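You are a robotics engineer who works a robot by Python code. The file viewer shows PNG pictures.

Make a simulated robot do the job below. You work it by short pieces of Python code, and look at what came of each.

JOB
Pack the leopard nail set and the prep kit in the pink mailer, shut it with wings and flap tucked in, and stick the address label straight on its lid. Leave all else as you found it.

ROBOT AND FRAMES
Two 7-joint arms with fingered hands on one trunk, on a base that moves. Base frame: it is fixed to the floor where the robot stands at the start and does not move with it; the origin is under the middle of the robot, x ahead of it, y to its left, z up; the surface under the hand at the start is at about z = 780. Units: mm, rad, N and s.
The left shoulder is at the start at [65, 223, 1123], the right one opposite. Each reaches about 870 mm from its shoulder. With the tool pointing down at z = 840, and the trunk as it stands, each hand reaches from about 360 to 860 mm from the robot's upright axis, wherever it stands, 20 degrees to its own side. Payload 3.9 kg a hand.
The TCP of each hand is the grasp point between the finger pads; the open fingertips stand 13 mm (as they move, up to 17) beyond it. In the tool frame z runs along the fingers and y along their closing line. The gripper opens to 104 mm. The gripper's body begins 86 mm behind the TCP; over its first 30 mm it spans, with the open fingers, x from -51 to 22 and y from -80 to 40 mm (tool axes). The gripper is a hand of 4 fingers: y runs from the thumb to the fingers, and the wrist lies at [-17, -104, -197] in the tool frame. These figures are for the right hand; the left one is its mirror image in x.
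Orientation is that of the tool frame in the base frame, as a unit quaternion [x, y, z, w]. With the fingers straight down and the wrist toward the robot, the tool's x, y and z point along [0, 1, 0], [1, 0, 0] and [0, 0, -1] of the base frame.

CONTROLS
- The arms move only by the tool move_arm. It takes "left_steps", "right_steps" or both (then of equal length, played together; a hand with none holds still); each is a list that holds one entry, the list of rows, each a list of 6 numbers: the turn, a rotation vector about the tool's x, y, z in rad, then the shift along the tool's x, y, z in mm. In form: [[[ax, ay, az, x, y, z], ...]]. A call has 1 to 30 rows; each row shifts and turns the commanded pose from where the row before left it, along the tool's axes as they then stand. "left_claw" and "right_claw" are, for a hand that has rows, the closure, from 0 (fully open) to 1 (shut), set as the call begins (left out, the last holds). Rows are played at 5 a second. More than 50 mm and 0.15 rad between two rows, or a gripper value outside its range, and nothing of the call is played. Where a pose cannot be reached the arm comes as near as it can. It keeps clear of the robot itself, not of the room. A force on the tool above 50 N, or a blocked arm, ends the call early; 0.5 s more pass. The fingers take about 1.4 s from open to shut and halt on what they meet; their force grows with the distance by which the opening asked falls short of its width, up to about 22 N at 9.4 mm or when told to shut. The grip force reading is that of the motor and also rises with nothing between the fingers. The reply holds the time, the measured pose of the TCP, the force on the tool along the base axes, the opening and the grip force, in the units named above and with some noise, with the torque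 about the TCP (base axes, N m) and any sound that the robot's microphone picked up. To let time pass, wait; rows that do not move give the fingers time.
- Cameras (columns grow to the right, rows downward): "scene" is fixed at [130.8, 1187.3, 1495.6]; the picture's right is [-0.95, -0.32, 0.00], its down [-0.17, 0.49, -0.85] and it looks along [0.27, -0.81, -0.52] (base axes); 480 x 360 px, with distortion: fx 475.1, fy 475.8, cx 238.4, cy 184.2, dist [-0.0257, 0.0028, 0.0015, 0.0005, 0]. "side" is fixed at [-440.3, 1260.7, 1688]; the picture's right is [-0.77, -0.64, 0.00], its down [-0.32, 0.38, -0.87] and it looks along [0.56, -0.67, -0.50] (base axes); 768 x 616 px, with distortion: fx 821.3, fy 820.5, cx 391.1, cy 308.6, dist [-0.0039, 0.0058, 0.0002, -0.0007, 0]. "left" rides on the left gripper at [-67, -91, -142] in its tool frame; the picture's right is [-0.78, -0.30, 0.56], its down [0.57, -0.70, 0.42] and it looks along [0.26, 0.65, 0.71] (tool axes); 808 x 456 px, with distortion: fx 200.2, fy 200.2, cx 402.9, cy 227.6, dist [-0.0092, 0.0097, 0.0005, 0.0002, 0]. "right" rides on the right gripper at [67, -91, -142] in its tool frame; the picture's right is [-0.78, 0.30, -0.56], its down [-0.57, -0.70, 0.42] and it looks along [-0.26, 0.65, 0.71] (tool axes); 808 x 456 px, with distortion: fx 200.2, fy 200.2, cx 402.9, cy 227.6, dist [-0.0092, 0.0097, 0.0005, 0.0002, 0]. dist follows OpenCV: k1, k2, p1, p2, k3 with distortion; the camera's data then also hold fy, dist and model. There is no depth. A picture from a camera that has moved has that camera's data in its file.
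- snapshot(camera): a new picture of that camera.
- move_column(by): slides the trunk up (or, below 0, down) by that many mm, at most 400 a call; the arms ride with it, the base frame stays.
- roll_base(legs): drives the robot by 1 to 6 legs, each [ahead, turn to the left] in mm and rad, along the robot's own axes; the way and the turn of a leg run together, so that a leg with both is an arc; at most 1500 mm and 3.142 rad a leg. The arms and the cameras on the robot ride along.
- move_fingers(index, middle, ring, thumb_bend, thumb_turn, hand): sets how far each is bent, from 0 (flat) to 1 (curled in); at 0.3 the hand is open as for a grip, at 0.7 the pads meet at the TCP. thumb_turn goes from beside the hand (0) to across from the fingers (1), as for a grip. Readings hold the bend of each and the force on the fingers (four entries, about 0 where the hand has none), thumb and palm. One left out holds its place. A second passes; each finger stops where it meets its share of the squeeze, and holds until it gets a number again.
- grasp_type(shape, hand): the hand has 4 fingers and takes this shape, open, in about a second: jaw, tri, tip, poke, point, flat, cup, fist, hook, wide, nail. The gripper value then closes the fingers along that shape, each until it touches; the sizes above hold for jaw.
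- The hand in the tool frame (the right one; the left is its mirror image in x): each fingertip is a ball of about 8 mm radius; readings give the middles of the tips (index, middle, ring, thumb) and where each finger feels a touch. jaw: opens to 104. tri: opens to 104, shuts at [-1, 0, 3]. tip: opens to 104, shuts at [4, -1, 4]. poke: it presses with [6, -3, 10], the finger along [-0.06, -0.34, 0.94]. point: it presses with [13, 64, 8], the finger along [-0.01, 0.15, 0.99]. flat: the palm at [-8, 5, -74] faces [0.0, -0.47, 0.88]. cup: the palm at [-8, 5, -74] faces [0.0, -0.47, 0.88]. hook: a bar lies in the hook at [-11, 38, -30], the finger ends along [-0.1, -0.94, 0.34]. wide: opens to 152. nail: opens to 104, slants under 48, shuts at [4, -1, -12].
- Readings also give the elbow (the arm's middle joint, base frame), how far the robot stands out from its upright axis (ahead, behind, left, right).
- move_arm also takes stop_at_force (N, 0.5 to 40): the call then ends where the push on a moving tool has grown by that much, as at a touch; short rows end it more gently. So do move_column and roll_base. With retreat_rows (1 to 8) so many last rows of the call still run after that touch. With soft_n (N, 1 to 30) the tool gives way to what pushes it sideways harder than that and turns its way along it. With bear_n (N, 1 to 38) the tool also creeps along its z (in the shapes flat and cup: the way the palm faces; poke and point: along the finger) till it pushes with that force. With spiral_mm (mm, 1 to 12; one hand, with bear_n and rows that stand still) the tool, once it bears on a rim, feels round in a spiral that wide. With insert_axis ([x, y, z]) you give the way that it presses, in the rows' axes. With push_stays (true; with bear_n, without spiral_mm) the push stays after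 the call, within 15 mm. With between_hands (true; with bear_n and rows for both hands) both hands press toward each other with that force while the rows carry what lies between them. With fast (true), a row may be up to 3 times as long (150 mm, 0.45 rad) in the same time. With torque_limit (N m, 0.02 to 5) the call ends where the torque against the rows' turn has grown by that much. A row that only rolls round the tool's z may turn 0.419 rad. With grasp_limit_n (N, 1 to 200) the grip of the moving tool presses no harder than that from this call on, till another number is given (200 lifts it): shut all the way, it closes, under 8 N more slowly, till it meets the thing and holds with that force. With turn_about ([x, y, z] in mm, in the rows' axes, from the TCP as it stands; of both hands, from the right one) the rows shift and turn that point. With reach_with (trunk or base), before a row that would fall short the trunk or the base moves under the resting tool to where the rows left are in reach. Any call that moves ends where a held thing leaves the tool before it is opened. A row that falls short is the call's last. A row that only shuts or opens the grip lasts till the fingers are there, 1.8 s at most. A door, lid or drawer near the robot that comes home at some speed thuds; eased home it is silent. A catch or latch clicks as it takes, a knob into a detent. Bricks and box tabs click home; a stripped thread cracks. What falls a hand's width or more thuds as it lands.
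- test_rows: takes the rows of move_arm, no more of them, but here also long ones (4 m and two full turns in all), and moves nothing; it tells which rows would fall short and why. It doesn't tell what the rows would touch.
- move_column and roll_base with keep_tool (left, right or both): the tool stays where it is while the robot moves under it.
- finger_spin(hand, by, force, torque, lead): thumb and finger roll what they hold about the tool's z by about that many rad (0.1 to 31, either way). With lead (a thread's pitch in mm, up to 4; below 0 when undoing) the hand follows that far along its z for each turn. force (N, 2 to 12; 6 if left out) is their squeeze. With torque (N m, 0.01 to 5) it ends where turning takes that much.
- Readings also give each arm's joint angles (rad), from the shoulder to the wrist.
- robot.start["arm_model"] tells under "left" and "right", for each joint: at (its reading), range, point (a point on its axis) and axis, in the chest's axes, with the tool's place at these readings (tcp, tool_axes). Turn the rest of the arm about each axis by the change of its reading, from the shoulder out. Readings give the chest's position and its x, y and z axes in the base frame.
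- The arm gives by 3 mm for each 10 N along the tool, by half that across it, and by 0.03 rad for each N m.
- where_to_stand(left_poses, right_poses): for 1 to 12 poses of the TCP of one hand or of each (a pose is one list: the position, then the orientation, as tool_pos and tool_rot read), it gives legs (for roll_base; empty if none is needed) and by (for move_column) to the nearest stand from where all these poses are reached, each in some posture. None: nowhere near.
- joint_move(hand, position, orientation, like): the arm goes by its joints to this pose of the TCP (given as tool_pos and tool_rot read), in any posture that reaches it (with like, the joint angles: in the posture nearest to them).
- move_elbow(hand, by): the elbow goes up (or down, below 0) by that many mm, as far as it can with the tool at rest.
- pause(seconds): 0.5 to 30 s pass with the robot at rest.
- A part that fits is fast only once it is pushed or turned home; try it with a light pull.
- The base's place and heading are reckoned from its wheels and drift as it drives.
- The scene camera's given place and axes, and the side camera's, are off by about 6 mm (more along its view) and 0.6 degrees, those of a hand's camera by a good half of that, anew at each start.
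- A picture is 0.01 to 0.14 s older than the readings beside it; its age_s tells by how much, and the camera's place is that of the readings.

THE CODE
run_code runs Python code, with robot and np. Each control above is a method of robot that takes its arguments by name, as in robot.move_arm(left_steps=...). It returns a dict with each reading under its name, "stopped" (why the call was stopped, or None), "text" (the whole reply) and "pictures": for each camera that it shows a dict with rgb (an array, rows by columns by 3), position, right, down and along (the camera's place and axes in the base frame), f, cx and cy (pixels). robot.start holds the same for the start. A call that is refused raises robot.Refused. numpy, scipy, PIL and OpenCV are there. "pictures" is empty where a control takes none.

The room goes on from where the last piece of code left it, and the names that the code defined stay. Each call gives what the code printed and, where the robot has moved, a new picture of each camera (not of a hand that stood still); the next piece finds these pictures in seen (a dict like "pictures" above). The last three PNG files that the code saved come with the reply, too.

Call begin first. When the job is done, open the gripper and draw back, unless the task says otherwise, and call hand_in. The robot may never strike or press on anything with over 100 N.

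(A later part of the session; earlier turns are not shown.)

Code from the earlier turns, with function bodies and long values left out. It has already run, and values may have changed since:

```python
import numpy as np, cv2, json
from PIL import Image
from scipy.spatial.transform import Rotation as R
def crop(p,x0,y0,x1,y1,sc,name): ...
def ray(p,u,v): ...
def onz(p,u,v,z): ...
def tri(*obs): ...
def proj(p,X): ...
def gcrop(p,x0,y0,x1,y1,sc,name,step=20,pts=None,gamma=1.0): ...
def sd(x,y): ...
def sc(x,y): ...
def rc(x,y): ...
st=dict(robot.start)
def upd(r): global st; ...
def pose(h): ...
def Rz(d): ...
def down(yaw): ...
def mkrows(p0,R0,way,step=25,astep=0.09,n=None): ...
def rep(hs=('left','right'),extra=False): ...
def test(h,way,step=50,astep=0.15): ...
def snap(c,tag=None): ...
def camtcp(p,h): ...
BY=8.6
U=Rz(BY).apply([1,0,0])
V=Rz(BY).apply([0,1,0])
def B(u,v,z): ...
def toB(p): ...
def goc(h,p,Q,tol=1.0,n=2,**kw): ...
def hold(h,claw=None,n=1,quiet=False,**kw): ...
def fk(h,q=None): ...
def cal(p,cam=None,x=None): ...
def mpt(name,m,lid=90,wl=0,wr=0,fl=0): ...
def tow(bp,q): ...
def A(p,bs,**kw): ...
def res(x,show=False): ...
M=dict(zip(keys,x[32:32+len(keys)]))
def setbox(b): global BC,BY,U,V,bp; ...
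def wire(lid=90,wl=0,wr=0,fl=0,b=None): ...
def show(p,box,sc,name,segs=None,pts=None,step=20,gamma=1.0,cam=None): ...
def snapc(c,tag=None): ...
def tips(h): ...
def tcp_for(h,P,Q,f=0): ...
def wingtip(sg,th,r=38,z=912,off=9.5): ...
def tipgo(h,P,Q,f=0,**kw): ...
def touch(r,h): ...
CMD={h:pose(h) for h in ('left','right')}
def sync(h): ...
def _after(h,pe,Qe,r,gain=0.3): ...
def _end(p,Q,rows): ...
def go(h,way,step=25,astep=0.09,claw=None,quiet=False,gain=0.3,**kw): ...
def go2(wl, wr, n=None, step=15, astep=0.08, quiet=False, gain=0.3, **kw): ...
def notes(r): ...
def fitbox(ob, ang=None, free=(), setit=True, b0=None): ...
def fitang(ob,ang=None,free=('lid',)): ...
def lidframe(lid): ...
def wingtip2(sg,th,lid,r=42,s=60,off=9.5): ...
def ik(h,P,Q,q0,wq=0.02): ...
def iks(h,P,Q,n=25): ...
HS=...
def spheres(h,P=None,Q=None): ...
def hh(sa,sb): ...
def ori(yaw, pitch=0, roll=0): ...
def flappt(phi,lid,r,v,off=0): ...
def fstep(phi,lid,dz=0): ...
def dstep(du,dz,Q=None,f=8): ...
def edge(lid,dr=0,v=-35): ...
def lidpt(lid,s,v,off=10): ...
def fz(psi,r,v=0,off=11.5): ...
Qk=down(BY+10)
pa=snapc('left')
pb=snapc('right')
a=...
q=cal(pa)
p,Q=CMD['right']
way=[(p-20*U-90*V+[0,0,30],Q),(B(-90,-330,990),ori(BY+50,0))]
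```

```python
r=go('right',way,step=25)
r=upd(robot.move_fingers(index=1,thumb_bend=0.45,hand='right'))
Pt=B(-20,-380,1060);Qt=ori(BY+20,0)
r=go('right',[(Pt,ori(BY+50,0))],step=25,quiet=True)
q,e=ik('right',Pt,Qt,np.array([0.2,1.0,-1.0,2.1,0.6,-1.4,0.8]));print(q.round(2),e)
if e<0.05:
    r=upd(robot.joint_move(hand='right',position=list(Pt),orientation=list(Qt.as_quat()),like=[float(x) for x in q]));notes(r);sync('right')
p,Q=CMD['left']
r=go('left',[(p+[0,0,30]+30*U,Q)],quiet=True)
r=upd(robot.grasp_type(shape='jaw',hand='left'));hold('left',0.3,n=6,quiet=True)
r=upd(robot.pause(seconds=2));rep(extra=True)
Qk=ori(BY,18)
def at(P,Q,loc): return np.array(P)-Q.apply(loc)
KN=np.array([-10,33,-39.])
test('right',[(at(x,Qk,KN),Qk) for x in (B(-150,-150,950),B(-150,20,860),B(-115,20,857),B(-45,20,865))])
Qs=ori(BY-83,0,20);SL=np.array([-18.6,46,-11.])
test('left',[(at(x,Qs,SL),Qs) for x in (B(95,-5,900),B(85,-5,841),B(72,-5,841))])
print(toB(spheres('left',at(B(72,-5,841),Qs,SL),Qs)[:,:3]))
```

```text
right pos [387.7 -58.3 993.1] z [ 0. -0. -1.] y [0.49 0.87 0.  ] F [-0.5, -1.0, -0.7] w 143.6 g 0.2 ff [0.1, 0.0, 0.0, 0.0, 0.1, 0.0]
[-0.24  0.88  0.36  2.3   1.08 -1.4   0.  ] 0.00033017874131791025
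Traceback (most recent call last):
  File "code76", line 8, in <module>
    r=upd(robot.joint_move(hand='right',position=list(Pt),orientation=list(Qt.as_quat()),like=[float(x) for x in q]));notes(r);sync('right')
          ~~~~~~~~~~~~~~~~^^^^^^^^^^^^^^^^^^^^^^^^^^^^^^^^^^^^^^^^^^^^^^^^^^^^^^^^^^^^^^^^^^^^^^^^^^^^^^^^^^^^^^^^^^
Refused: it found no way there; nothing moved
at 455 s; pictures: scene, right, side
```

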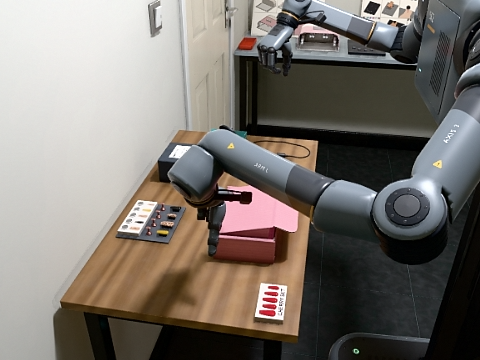

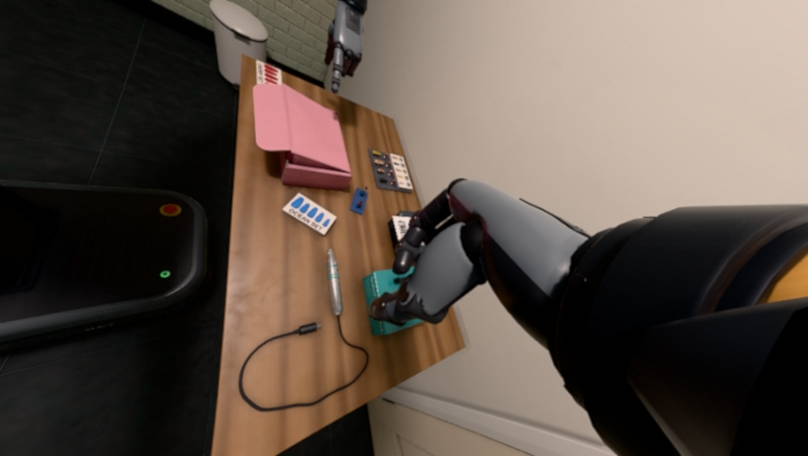

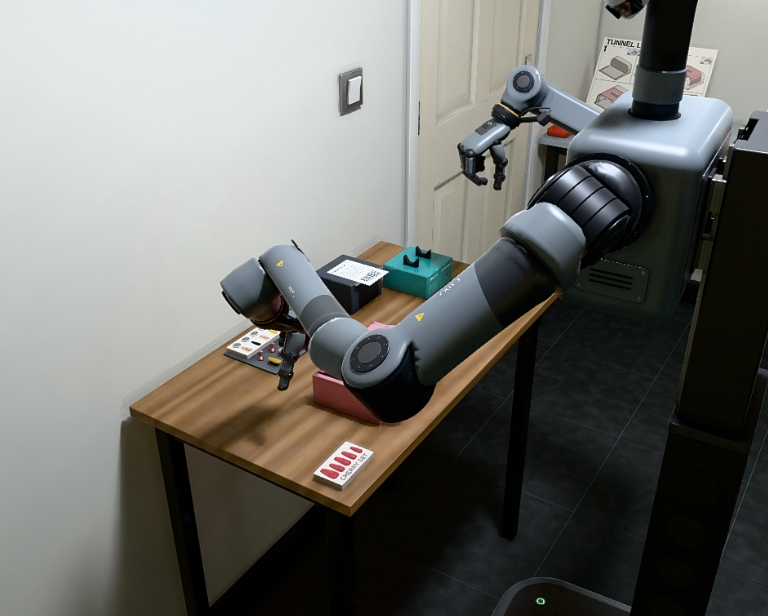

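```python
q0=np.array(st['right_joint angles']);print(q0)
def fkpose(h,q):
    pts,ax,tcp,T=fk(h,q);return tcp,R.from_matrix(T.T)
way=[]
for q6 in np.linspace(q0[5],0.3*np.sign(q0[5]),4)[1:]:
    q=q0.copy();q[5]=q6;way.append(fkpose('right',q));print(way[-1][0].round(0),way[-1][1].apply([0,0,1]).round(2))
test('right',way)
```

```text
[-0.094  0.983  0.38   1.733 -1.618  1.491  2.251]
[ 542.  -95. 1095.] [ 0.33  0.07 -0.94]
[ 605. -110. 1155.] [ 0.64  0.06 -0.77]
[ 641. -140. 1229.] [ 0.86 -0.02 -0.51]
every row is in reach
right fingertips at the last pose, as now bent (base frame): [[620.0, -138.0, 1227.0], [591.0, -151.0, 1258.0], [590.0, -169.0, 1265.0], [623.0, -155.0, 1195.0]]
at 455 s; pictures: scene, side
```

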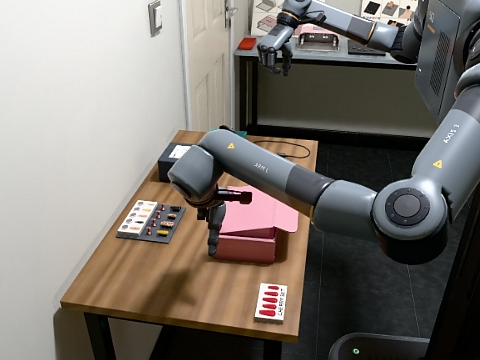

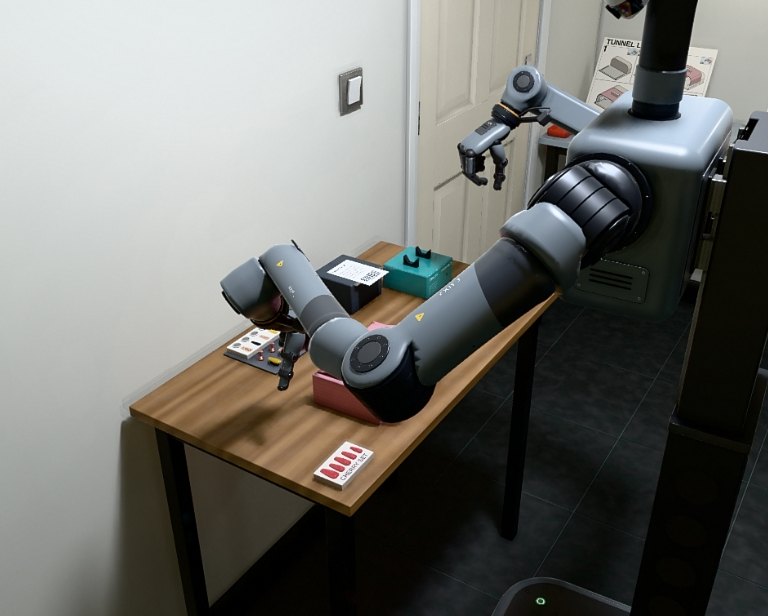

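```python
r=go('right',way,step=25,astep=0.1)
q0=np.array(st['right_joint angles']);print(q0)
q=q0.copy();q[4]+=np.pi;q[5]=-q0[5];q[6]-=np.pi
P_,Q_=pose('right')
try:
    r=upd(robot.joint_move(hand='right',position=[float(x) for x in P_],orientation=[float(x) for x in Q_.as_quat()],like=[float(x) for x in q]));notes(r);sync('right');print(st['right_joint angles'])
    w2=[way[1],way[0],(B(-20,-380,1060),ori(BY+45,0))]
    test('right',w2)
except robot.Refused as ex: print('refused',ex)
```

```text
right pos [ 641.3 -137.1 1230.6] z [ 0.86 -0.02 -0.52] y [0.47 0.44 0.76] F [-0.2, 0.1, 0.0] w 43.7 g 0.1 ff [0.1, 0.0, 0.0, 0.1, 0.0, 0.0]
[ 0.093  0.627  0.555  1.752 -1.861  0.627  2.142]
[-0.944, 1.799, 0.806, 1.977, 2.569, 0.363, -1.18]
right hand would fall short: row 1, 2, 3 (row 1: joint 1, 5 at its end (1 is at the shoulder); short by 28.0 mm and 0.122 rad; another posture of the arm reaches the last pose; with reach_with the robot looks for a place from which the rows are in reach)
right fingertips at the last pose, as now bent (base frame): [[454.0, -100.0, 1115.0], [470.0, -112.0, 1115.0], [484.0, -125.0, 1120.0], [439.0, -133.0, 1056.0]]
at 464 s; pictures: scene, right, side
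```

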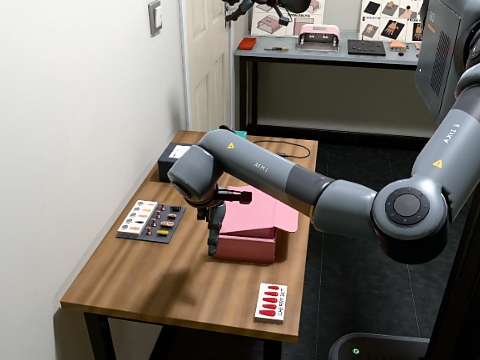

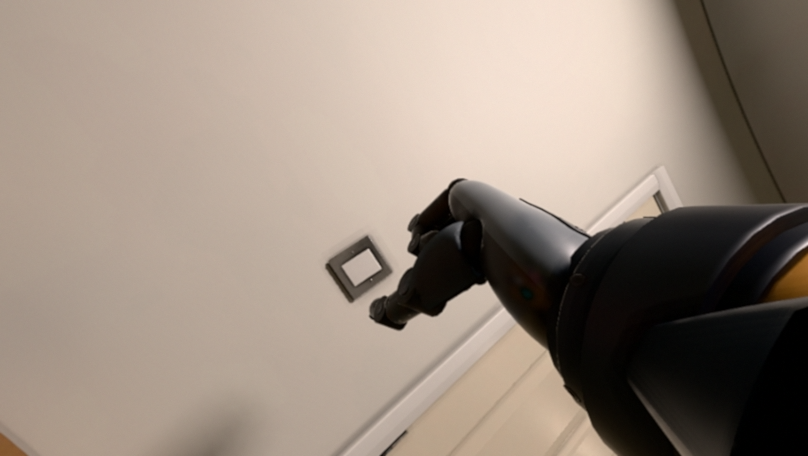

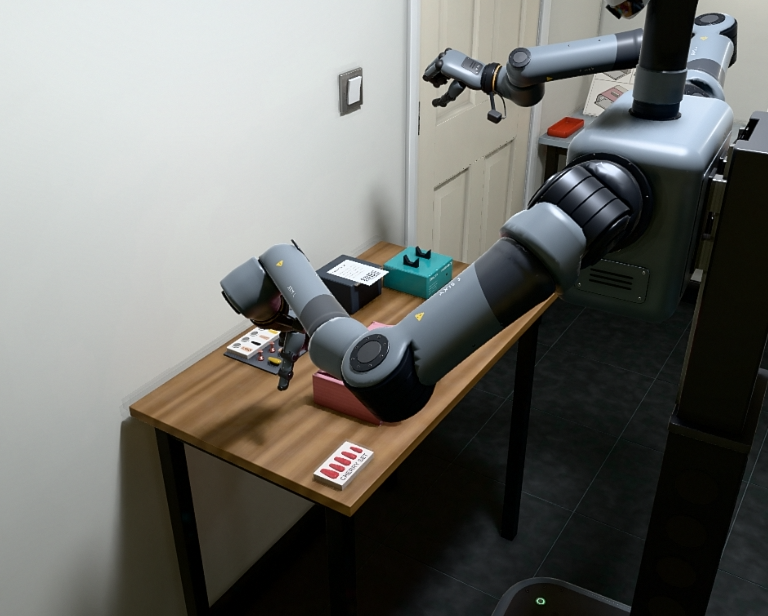

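```python
Pt=B(0,-360,1080);Qt=ori(BY+45,10)
q,e=ik('right',Pt,Qt,np.array([0.2,1.1,-0.4,2.1,1.4,-1.1,-0.2]));print(q.round(2),e)
try:
    r=upd(robot.joint_move(hand='right',position=[float(x) for x in Pt],orientation=[float(x) for x in Qt.as_quat()],like=[float(x) for x in q]));notes(r);sync('right');print(st['right_joint angles'])
except robot.Refused as ex: print('refused',ex)
p,Q=CMD['left']
r=go('left',[(p+[0,0,30]+30*U,Q)],quiet=True)
r=upd(robot.grasp_type(shape='jaw',hand='left'));hold('left',0.3,n=6,quiet=True)
r=upd(robot.pause(seconds=2));rep(extra=True)
Qk=ori(BY,18)
def at(P,Q,loc): return np.array(P)-Q.apply(loc)
KN=np.array([-10,33,-39.])
test('right',[(at(B(-100,-200,980),ori(BY+35,15),KN),ori(BY+35,15))]+[(at(x,Qk,KN),Qk) for x in (B(-145,20,870),B(-115,20,857),B(-45,20,865))])
Qs=ori(BY-83,0,20);SL=np.array([-18.6,46,-11.])
test('left',[(at(x,Qs,SL),Qs) for x in (B(95,-5,900),B(85,-5,841),B(72,-5,841))])
print(toB(spheres('left',at(B(72,-5,841),Qs,SL),Qs)[:,:3]))
```

```text
[-0.2   1.01  0.41  2.15  1.56 -1.27 -0.48] 0.00034715346567182337
[-0.201, 1.005, 0.41, 2.149, 1.555, -1.267, -0.482]
left pos [461.7 455.1 929.7] z [ 0.  0. -1.] y [ 0.2  -0.98 -0.  ] F [0.1, -0.2, 0.4] w 74.5 g 0.1 ff [0.1, 0.1, 0.1, 0.0, 0.0, 0.0]
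   tips [[-10.7, 44.2, 4.4], [11.7, 43.9, 4.3], [33.6, 44.9, -0.2], [-0.7, -45.6, 2.0]] bend [0.42, 0.42, 0.42, 0.41, 0.99] q [0.635, 0.808, -0.641, 1.59, 1.543, -1.286, -1.004] elbow [109.8, 628.3, 1143.6]
right pos [ 479.5  -75.5 1079.9] z [ 0.1   0.15 -0.98] y [0.55 0.81 0.17] F [-0.3, 0.5, -0.8] w 54.3 g 0.0 ff [0.0, 0.1, 0.0, 0.1, 0.0, 0.0]
   tips [[8.8, -5.4, -55.7], [-11.1, -7.0, -55.7], [-29.6, -10.2, -61.6], [3.1, -41.0, 2.9]] bend [1.0, 1.0, 1.0, 0.4, 0.98] q [-0.201, 1.005, 0.408, 2.149, 1.555, -1.265, -0.482] elbow [86.1, -272.9, 1143.1]
right hand would fall short: row 2 (row 2: the arm would meet the robot's body; short by 74.0 mm and 0.175 rad; another posture of the arm reaches the last pose; with reach_with the robot looks for a place from which the rows are in reach)
right fingertips at the last pose, as now bent (base frame): [[320.0, 299.0, 869.0], [322.0, 280.0, 868.0], [322.0, 260.0, 872.0], [306.0, 291.0, 802.0]]
every row is in reach
left fingertips at the last pose, as now bent (base frame): [[494.0, 295.0, 829.0], [514.0, 301.0, 837.0], [533.0, 306.0, 848.0], [477.0, 383.0, 834.0]]
[[  23.8  140.2 1028. ]
 [  44.1  106.4  983.8]
 [  58.1   64.8  939.1]
 [  73.4   31.4  914.4]
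 [  87.7   28.2  873.7]
 [ 105.9   33.4  883.7]
 [  61.4   95.5  867.2]
 [  50.2   84.   910.5]
 [ -34.3  120.   947.5]
 [  58.9    9.5  891.2]
 [  84.4   -1.7  829.2]
 [ 105.2    1.2  837. ]
 [ 124.2    2.5  848.7]
 [  81.9   88.5  834.9]]
at 473 s; pictures: scene, right, left, side
```

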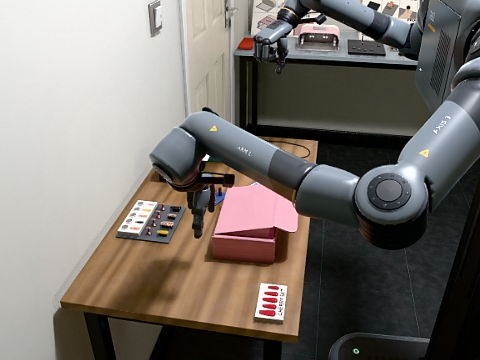

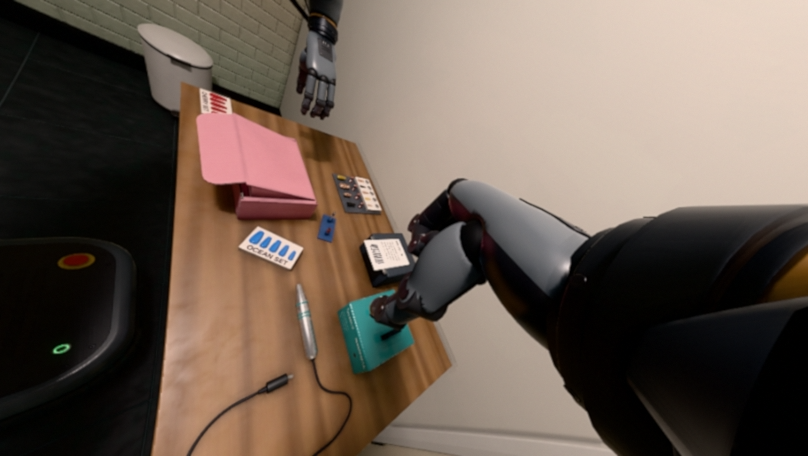

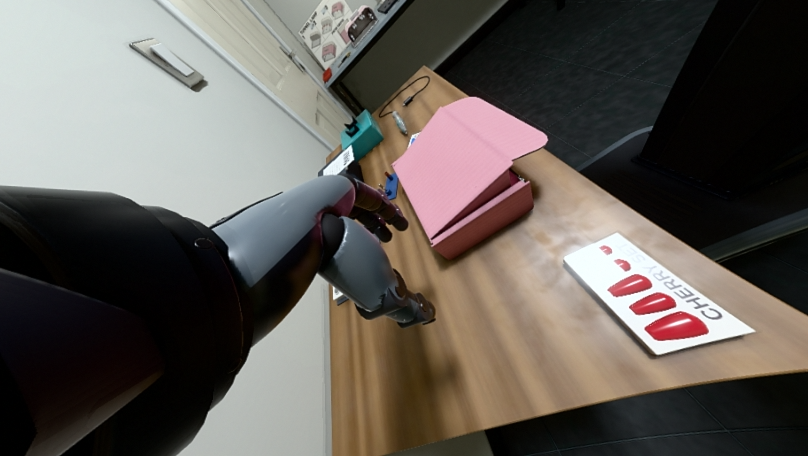

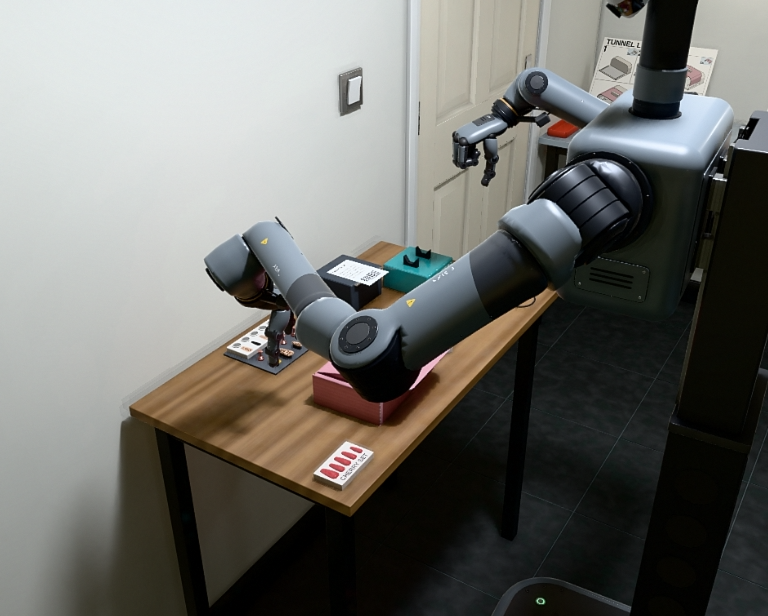

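```python
import inspect
ps=snapc('scene');pd=snapc('side');pl=snapc('left');pr=snapc('right')
W_=wire(13,90,90,31)
c=proj(cal(ps),B(0,0,830))[0];print(c)
show(ps,(int(c[0])-70,int(c[1])-55,int(c[0])+70,int(c[1])+55),7,'a.png')
c=proj(cal(pd),B(0,0,830))[0];print(c)
show(pd,(int(c[0])-100,int(c[1])-80,int(c[0])+100,int(c[1])+80),5,'b.png')
Image.fromarray(np.vstack([pl['rgb'],pr['rgb']])).save('c.png')
print(robot.pause(seconds=0.5)['text'])
```

```text
[250.77034629 214.60952448]
[379.41624202 360.71233987]
time_s: 473.5
left_tool_pos: [461.7, 455.1, 929.7]
left_tool_rot: [0.995, 0.103, 0.002, -0.002]
left_force: [0.3, 0.2, -1.0]
left_mean force: [-0.4, -0.12, -0.17]
left_wrist_torque: [0.01, -0.03, -0.03]
left_grip_width: 74.5
left_grasp_force: 0.2
left_shape: jaw
left_bend: [0.42, 0.42, 0.42, 0.41, 0.99]
left_finger forces: [0.0, 0.0, 0.0, 0.1, 0.1, 0.0]
left_fingertips: [[-10.7, 44.2, 4.4], [11.7, 43.9, 4.3], [33.6, 44.9, -0.2], [-0.7, -45.6, 2.0]]
left_joint angles: [0.635, 0.808, -0.641, 1.59, 1.543, -1.286, -1.004]
left_elbow: [109.8, 628.3, 1143.6]
right_tool_pos: [479.5, -75.5, 1079.9]
right_tool_rot: [0.293, 0.952, 0.084, 0.025]
right_force: [0.6, 0.0, -0.4]
right_mean force: [-0.08, 0.17, 0.01]
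right_wrist_torque: [0.0, 0.02, 0.06]
right_grip_width: 54.3
right_grasp_force: 0.0
right_shape: fingers
right_bend: [1.0, 1.0, 1.0, 0.38, 0.98]
right_finger forces: [0.0, 0.0, 0.0, 0.1, 0.0, 0.0]
right_fingertips: [[8.8, -5.4, -55.7], [-11.1, -7.0, -55.7], [-29.6, -10.2, -61.6], [3.1, -41.0, 2.9]]
right_joint angles: [-0.201, 1.005, 0.408, 2.149, 1.555, -1.265, -0.483]
right_elbow: [86.1, -272.9, 1143.1]
trunk travel left (down, up): [-742.0, 198.0]
robot x, y, heading: [-59.6, 185.5, 0.203]
stands out: [628.0, 244.0, 480.0, 546.0]
chest position: [-58.1, 184.6, 1290.5]
chest axes: [[0.9787, 0.2051, -0.0001], [-0.2051, 0.9787, 0.0001], [0.0001, 0.0, 1.0]]
at 473 s; pictures: scene, side, a.png, b.png, c.png
```

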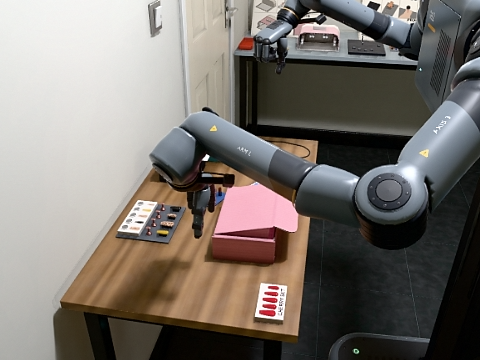

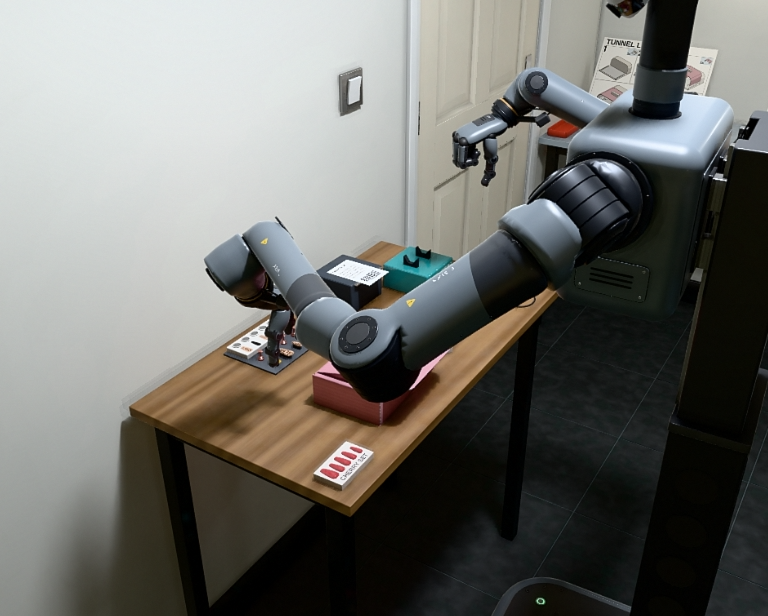

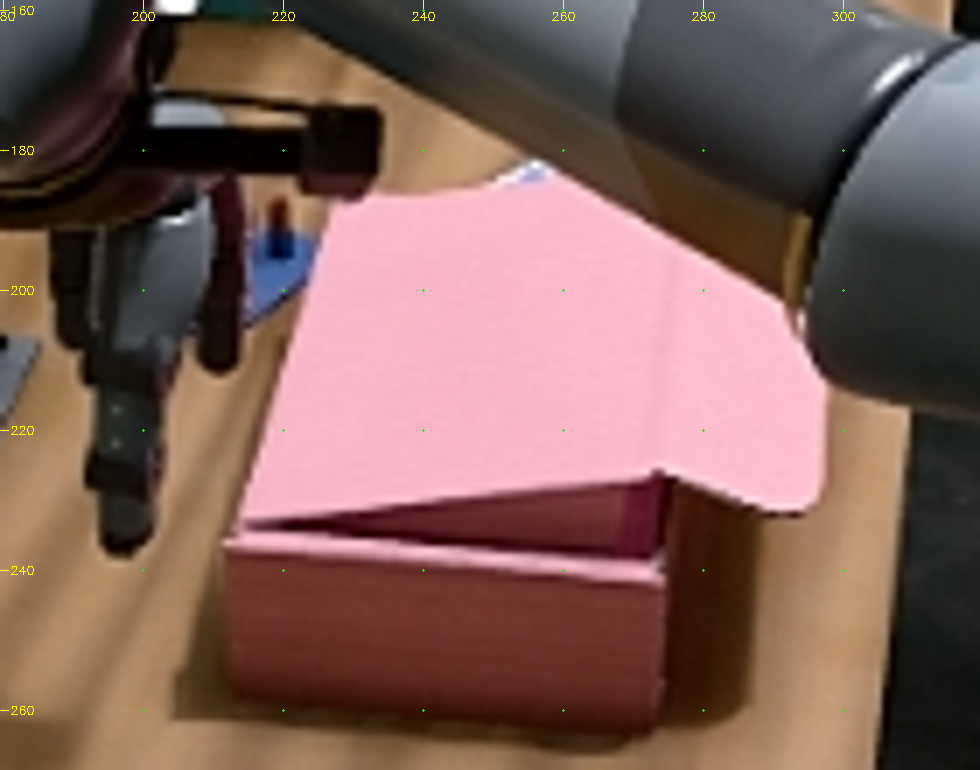

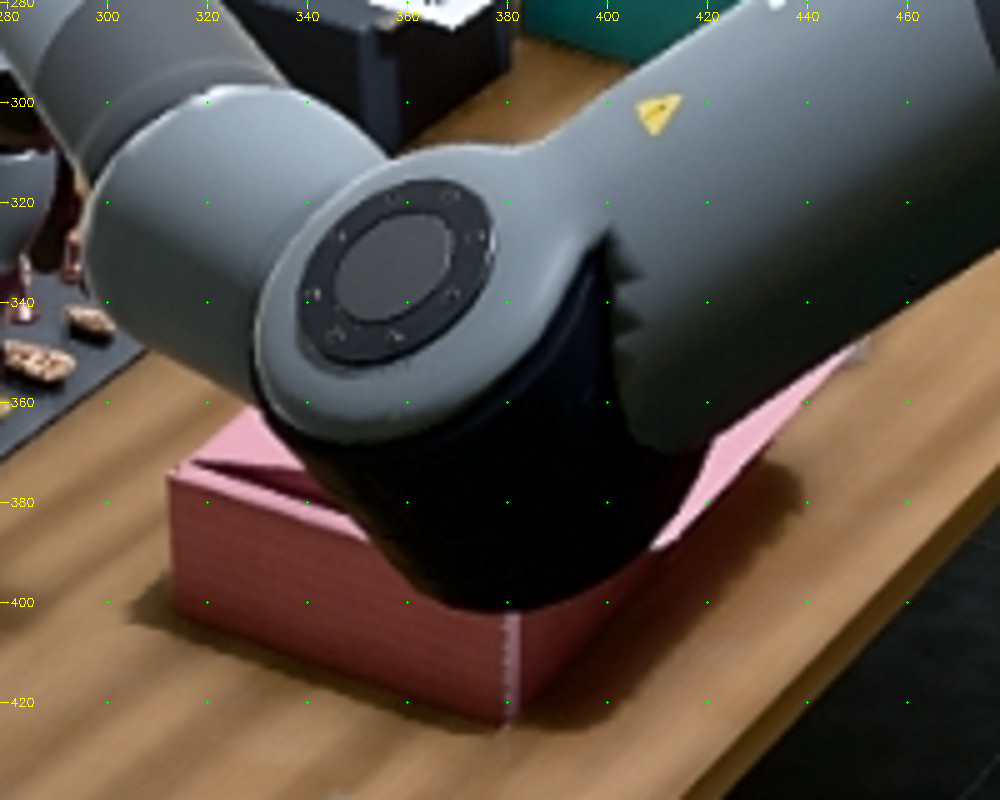

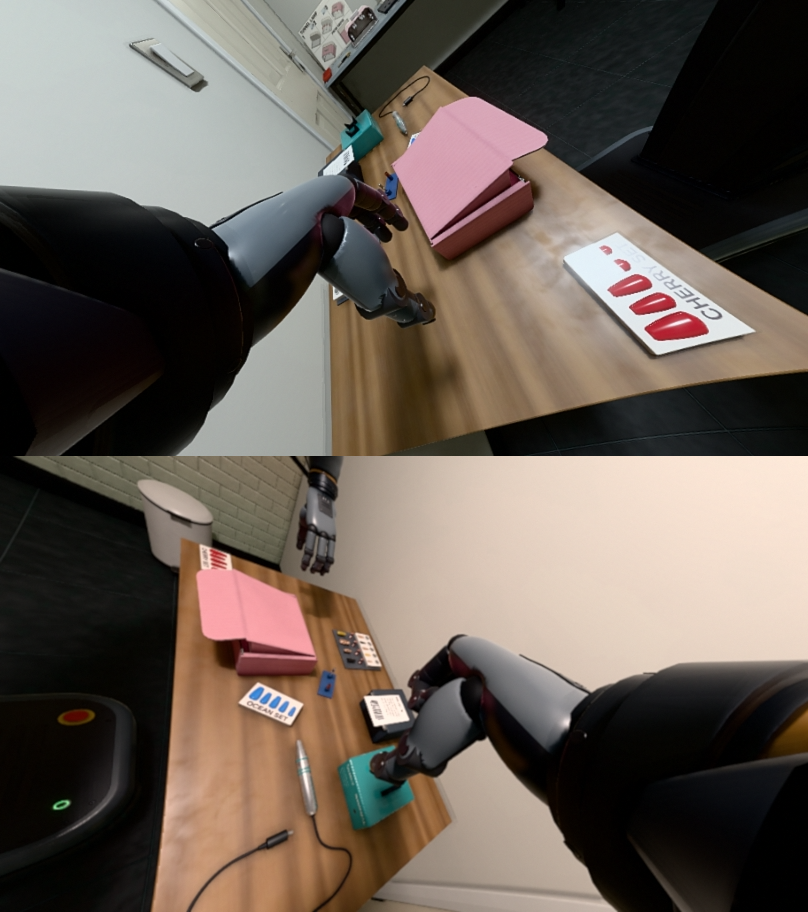

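```python
W_=wire(13,90,90,31)
show(pl,(380,80,580,280),5,'a.png',segs=W_)
show(pr,(180,90,340,250),6,'b.png',segs=W_)
KN=np.array([-10,33,-39.])
for dy,pt in [(0,18),(10,18),(15,18),(20,18),(15,12)]:
    Qk=ori(BY+dy,pt)
    print('---',dy,pt)
    test('right',[(at(B(-130,0,960),Qk,KN),Qk),(at(B(-130,0,857),Qk,KN),Qk),(at(B(-45,0,865),Qk,KN),Qk)])
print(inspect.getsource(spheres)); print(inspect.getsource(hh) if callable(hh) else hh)
```

```text
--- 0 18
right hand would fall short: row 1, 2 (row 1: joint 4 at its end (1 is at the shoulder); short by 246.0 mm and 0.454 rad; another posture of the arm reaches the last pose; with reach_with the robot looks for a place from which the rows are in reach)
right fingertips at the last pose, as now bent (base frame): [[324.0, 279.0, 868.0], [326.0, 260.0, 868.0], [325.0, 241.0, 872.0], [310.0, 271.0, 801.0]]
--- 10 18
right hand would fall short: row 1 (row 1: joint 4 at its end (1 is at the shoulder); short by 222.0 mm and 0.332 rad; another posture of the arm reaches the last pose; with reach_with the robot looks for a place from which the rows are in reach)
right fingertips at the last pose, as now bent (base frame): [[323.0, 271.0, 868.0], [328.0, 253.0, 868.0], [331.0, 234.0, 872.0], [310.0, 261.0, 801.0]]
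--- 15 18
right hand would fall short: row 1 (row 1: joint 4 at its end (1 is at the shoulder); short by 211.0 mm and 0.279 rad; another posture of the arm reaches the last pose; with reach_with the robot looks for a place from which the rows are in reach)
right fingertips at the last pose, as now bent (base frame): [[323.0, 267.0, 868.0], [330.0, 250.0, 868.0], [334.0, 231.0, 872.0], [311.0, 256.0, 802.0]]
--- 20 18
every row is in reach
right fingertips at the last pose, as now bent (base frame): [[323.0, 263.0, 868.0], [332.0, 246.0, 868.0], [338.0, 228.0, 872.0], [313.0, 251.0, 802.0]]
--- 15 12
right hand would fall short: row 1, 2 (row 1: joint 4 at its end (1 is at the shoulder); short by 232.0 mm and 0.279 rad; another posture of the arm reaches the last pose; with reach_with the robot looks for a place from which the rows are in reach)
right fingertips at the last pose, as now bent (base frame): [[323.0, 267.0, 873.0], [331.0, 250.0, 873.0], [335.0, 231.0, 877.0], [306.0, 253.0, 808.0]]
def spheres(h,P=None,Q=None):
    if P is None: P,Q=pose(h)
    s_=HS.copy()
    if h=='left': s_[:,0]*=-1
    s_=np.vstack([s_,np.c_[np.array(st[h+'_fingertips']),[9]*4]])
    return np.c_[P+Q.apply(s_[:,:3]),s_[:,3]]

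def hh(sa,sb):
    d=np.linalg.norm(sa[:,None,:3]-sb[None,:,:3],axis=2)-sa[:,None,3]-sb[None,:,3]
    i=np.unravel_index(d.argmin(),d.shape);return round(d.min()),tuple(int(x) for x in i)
at 473 s; pictures: scene, side, a.png, b.png
```

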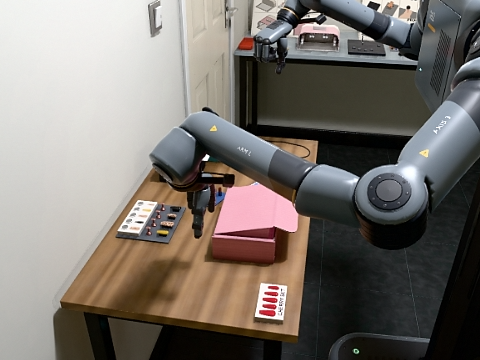

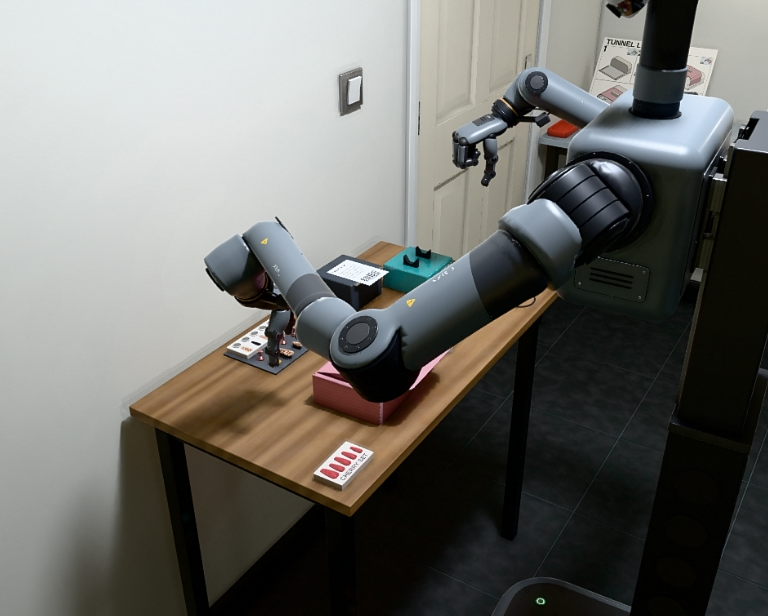

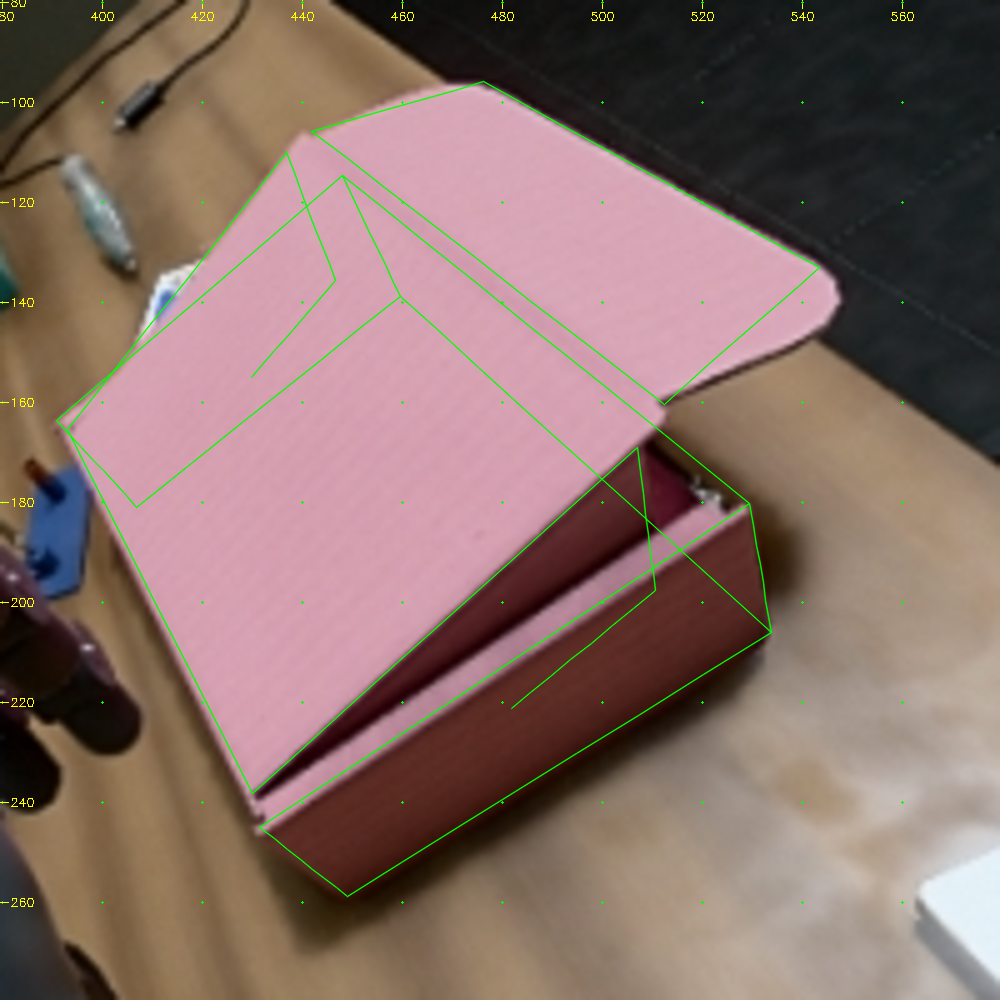

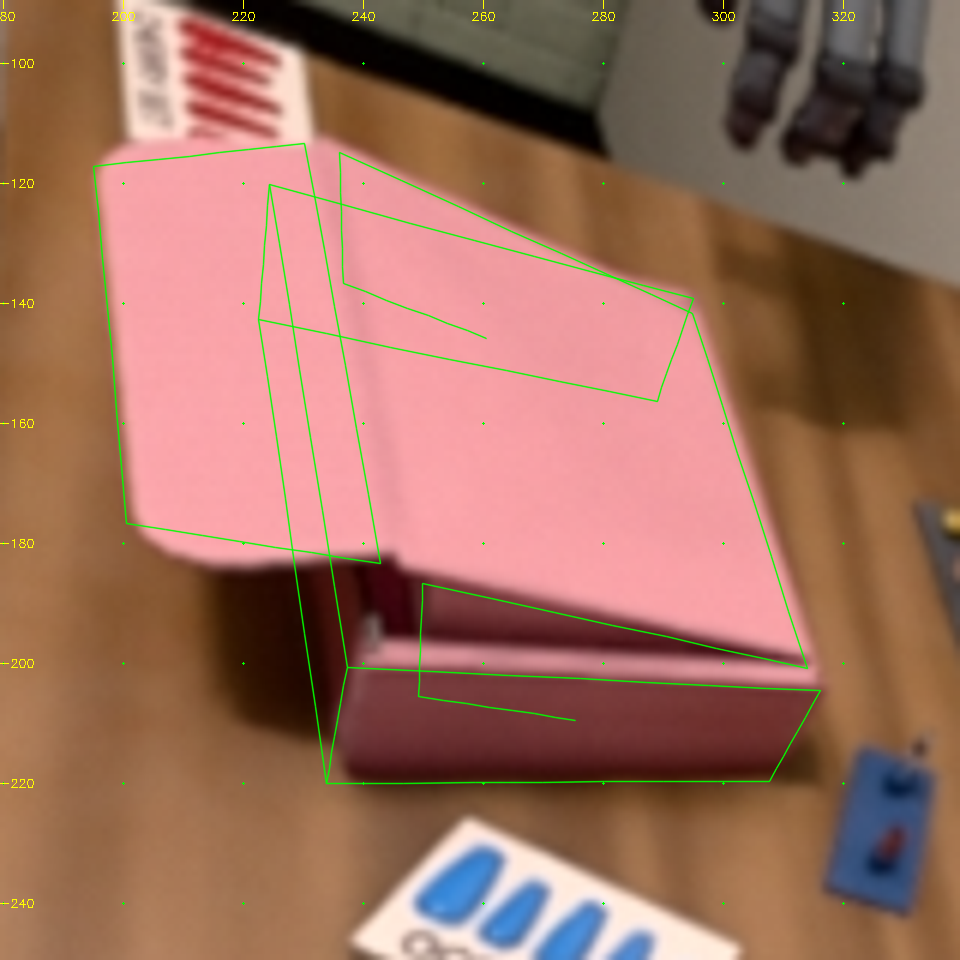

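```python
Qs=ori(BY-83,0,20); SL=np.array([-18.6,46,-11.])
def wr(h,P,Q): return P+Q.apply([17 if h=='left' else -17,-104,-197])
def sh(h):
    c=np.array(st['chest position']);A=np.array(st['chest axes'])
    return c+A[0]*65+A[1]*(223 if h=='left' else -223)
print(toB(sh('left')),toB(sh('right')))
PL=at(B(73,-5,841),Qs,SL);print('L',toB(PL),toB(wr('left',PL,Qs)),np.linalg.norm(wr('left',PL,Qs)-sh('left')))
for dy in (10,15,20):
  Qk=ori(BY+dy,18)
  for x in [B(0,0,970),B(-70,0,955),B(-130,0,900),B(-130,0,857),B(-45,0,865)]:
    P=at(x,Qk,KN);print(dy,toB(x),toB(wr('right',P,Qk)).round(),np.linalg.norm(wr('right',P,Qk)-sh('right')).round(),hh(spheres('left',PL,Qs),spheres('right',P,Qk)))
print(HS)
print([toB(PL+Qs.apply(t)) for t in st['left_fingertips']])
```

```text
[-418.8  220.2 1290.5] [-410.4 -225.7 1290.5]
L [ 88.5  43.2 837. ] [  24.8  140.2 1028. ] 521.627928788357
10 [  0.   0. 970.] [-175.  -38. 1078.] 368.0 (50, (2, 4))
10 [-70.  -0. 955.] [-245.  -38. 1063.] 338.0 (79, (8, 9))
10 [-130.   -0.  900.] [-305.  -38. 1008.] 355.0 (114, (8, 9))
10 [-130.   -0.  857.] [-305.  -38.  965.] 390.0 (127, (8, 9))
10 [-45.  -0. 865.] [-220.  -38.  973.] 415.0 (83, (8, 9))
15 [  0.   0. 970.] [-171.  -53. 1078.] 364.0 (50, (2, 4))
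15 [-70.  -0. 955.] [-241.  -53. 1063.] 332.0 (80, (8, 9))
15 [-130.   -0.  900.] [-301.  -53. 1008.] 349.0 (116, (8, 9))
15 [-130.   -0.  857.] [-301.  -53.  965.] 384.0 (129, (8, 9))
15 [-45.  -0. 865.] [-216.  -53.  973.] 410.0 (85, (8, 9))
20 [  0.   0. 970.] [-166.  -68. 1078.] 360.0 (51, (2, 4))
20 [-70.  -0. 955.] [-236.  -68. 1063.] 327.0 (82, (8, 9))
20 [-130.   -0.  900.] [-296.  -68. 1008.] 343.0 (118, (8, 9))
20 [-130.   -0.  857.] [-296.  -68.  965.] 379.0 (131, (8, 9))
20 [-45.  -0. 865.] [-211.  -68.  973.] 407.0 (86, (8, 9))
[[ -17. -104. -197.   48.]
 [ -17.  -68. -150.   40.]
 [ -10.  -25. -105.   36.]
 [ -12.   10.  -78.   32.]
 [ -11.   15.  -35.   18.]
 [ -32.   12.  -38.   18.]
 [   8.  -55.  -35.   14.]
 [   5.  -45.  -80.   22.]
 [  67.  -91. -142.   25.]
 [  12.   30.  -62.   12.]]
[array([ 85.4,  -1.7, 829.2]), array([106.2,   1.2, 837. ]), array([125.2,   2.5, 848.7]), array([ 82.9,  88.5, 834.9])]
at 473 s; pictures: none, as the robot has not moved
```

```python
r=upd(robot.move_fingers(hand='right',thumb_bend=0.3,thumb_turn=0.0))
upd(robot.pause(seconds=2))
print(st['right_bend'],st['right_fingertips'])
pr=snapc('right');pd=snapc('side')
show(pd,(420,60,600,220),5,'a.png')
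```

```text
[1.0, 1.0, 1.0, 0.35, 0.14] [[8.8, -5.4, -55.7], [-11.1, -7.0, -55.7], [-29.6, -10.2, -61.6], [103.0, -39.5, -61.3]]
at 477 s; pictures: scene, right, side, a.png
```

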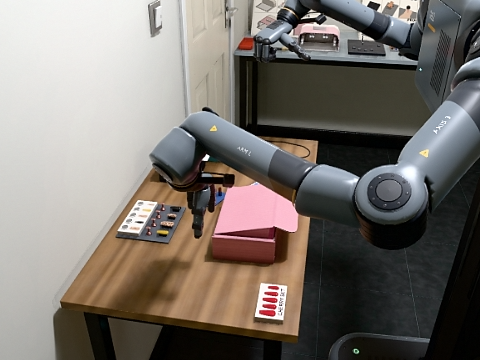

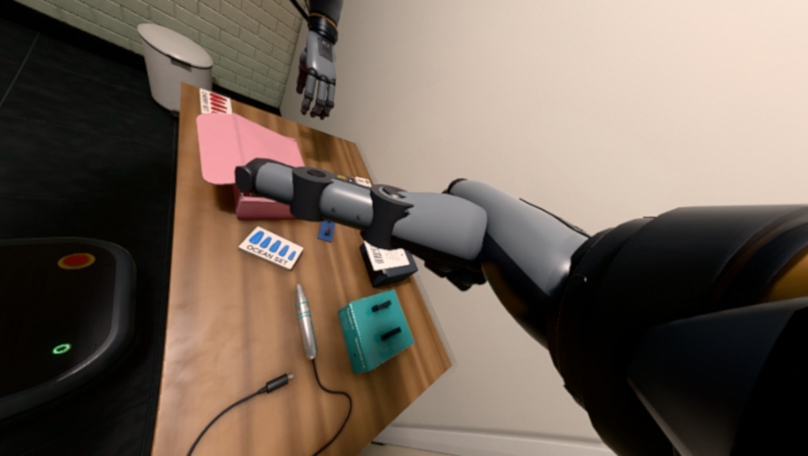

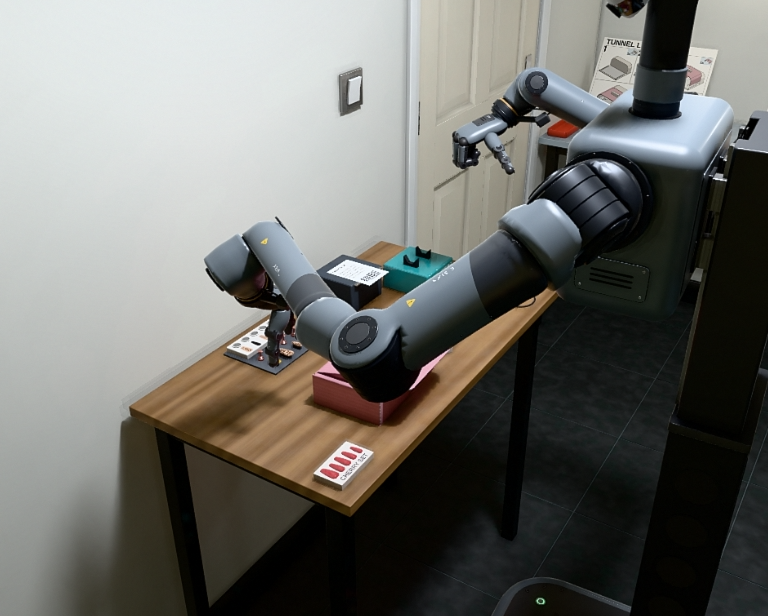

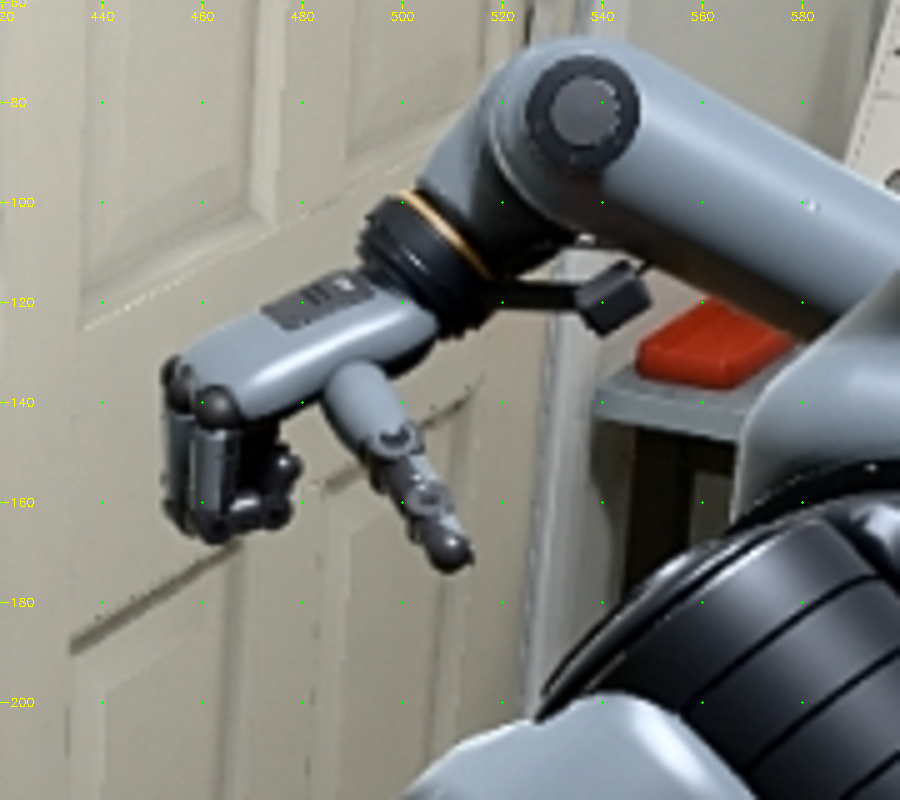

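```python
sync('left');sync('right')
way=[(at(x,Qs,SL),Qs) for x in [B(100,60,930),B(95,-5,900),B(84,-5,841)]]
test('left',way)
```

```text
every row is in reach
left fingertips at the last pose, as now bent (base frame): [[506.0, 297.0, 829.0], [526.0, 303.0, 837.0], [545.0, 308.0, 848.0], [489.0, 385.0, 834.0]]
at 477 s; pictures: scene, side
```

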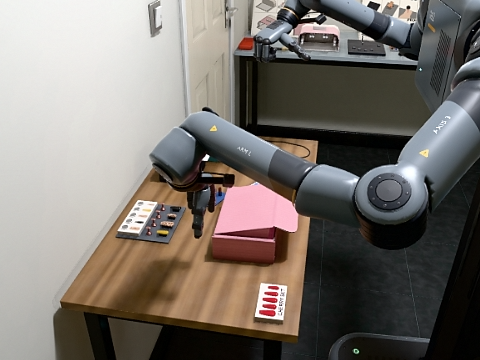

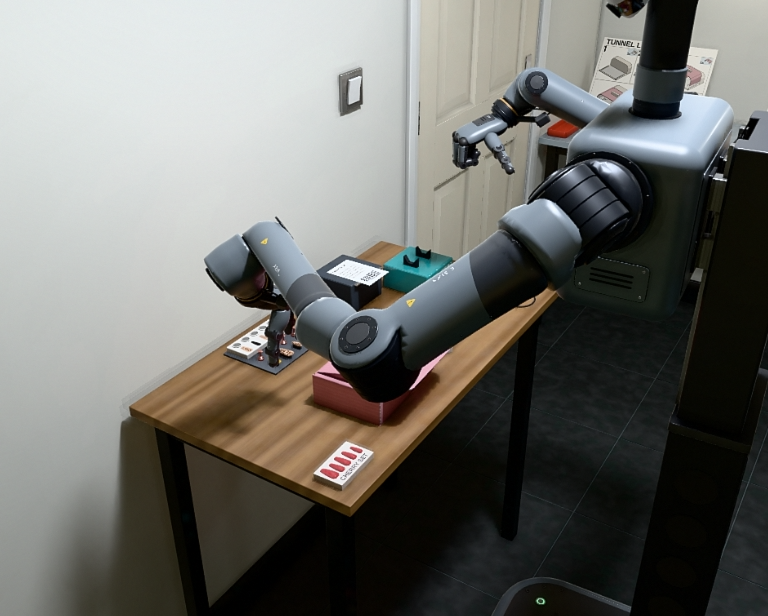

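```python
r=go('left',way[:2],step=20)
r=go('left',way[2:],step=10,stop_at_force=5)
print(toB(tips('left')) if False else [toB(t) for t in tips('left')])
pl=snapc('left');ps=snapc('scene')
show(ps,(181,159,321,269),7,'a.png')
show(pl,(330,40,660,330),3,'b.png',segs=wire(13,90,90,31))
```

```text
left pos [512.6 343.2 894.6] z [ 0.33  0.1  -0.94] y [ 0.3  -0.95  0.  ] F [0.4, -0.3, 0.0] w 74.5 g 0.0 ff [0.0, 0.0, 0.0, 0.0, 0.0, 0.0]
left pos [503.1 341.2 837.5] z [ 0.33  0.1  -0.94] y [ 0.3  -0.95  0.  ] F [-0.1, 0.4, -0.1] w 74.5 g 0.0 ff [0.0, 0.0, 0.1, 0.0, 0.0, 0.0]
[array([9.780e+01, 2.000e-01, 8.299e+02]), array([118.6,   3. , 837.6]), array([137.7,   4.4, 849.3]), array([ 95.6,  90.4, 835.2])]
at 482 s; pictures: scene, right, left, side, a.png, b.png
```

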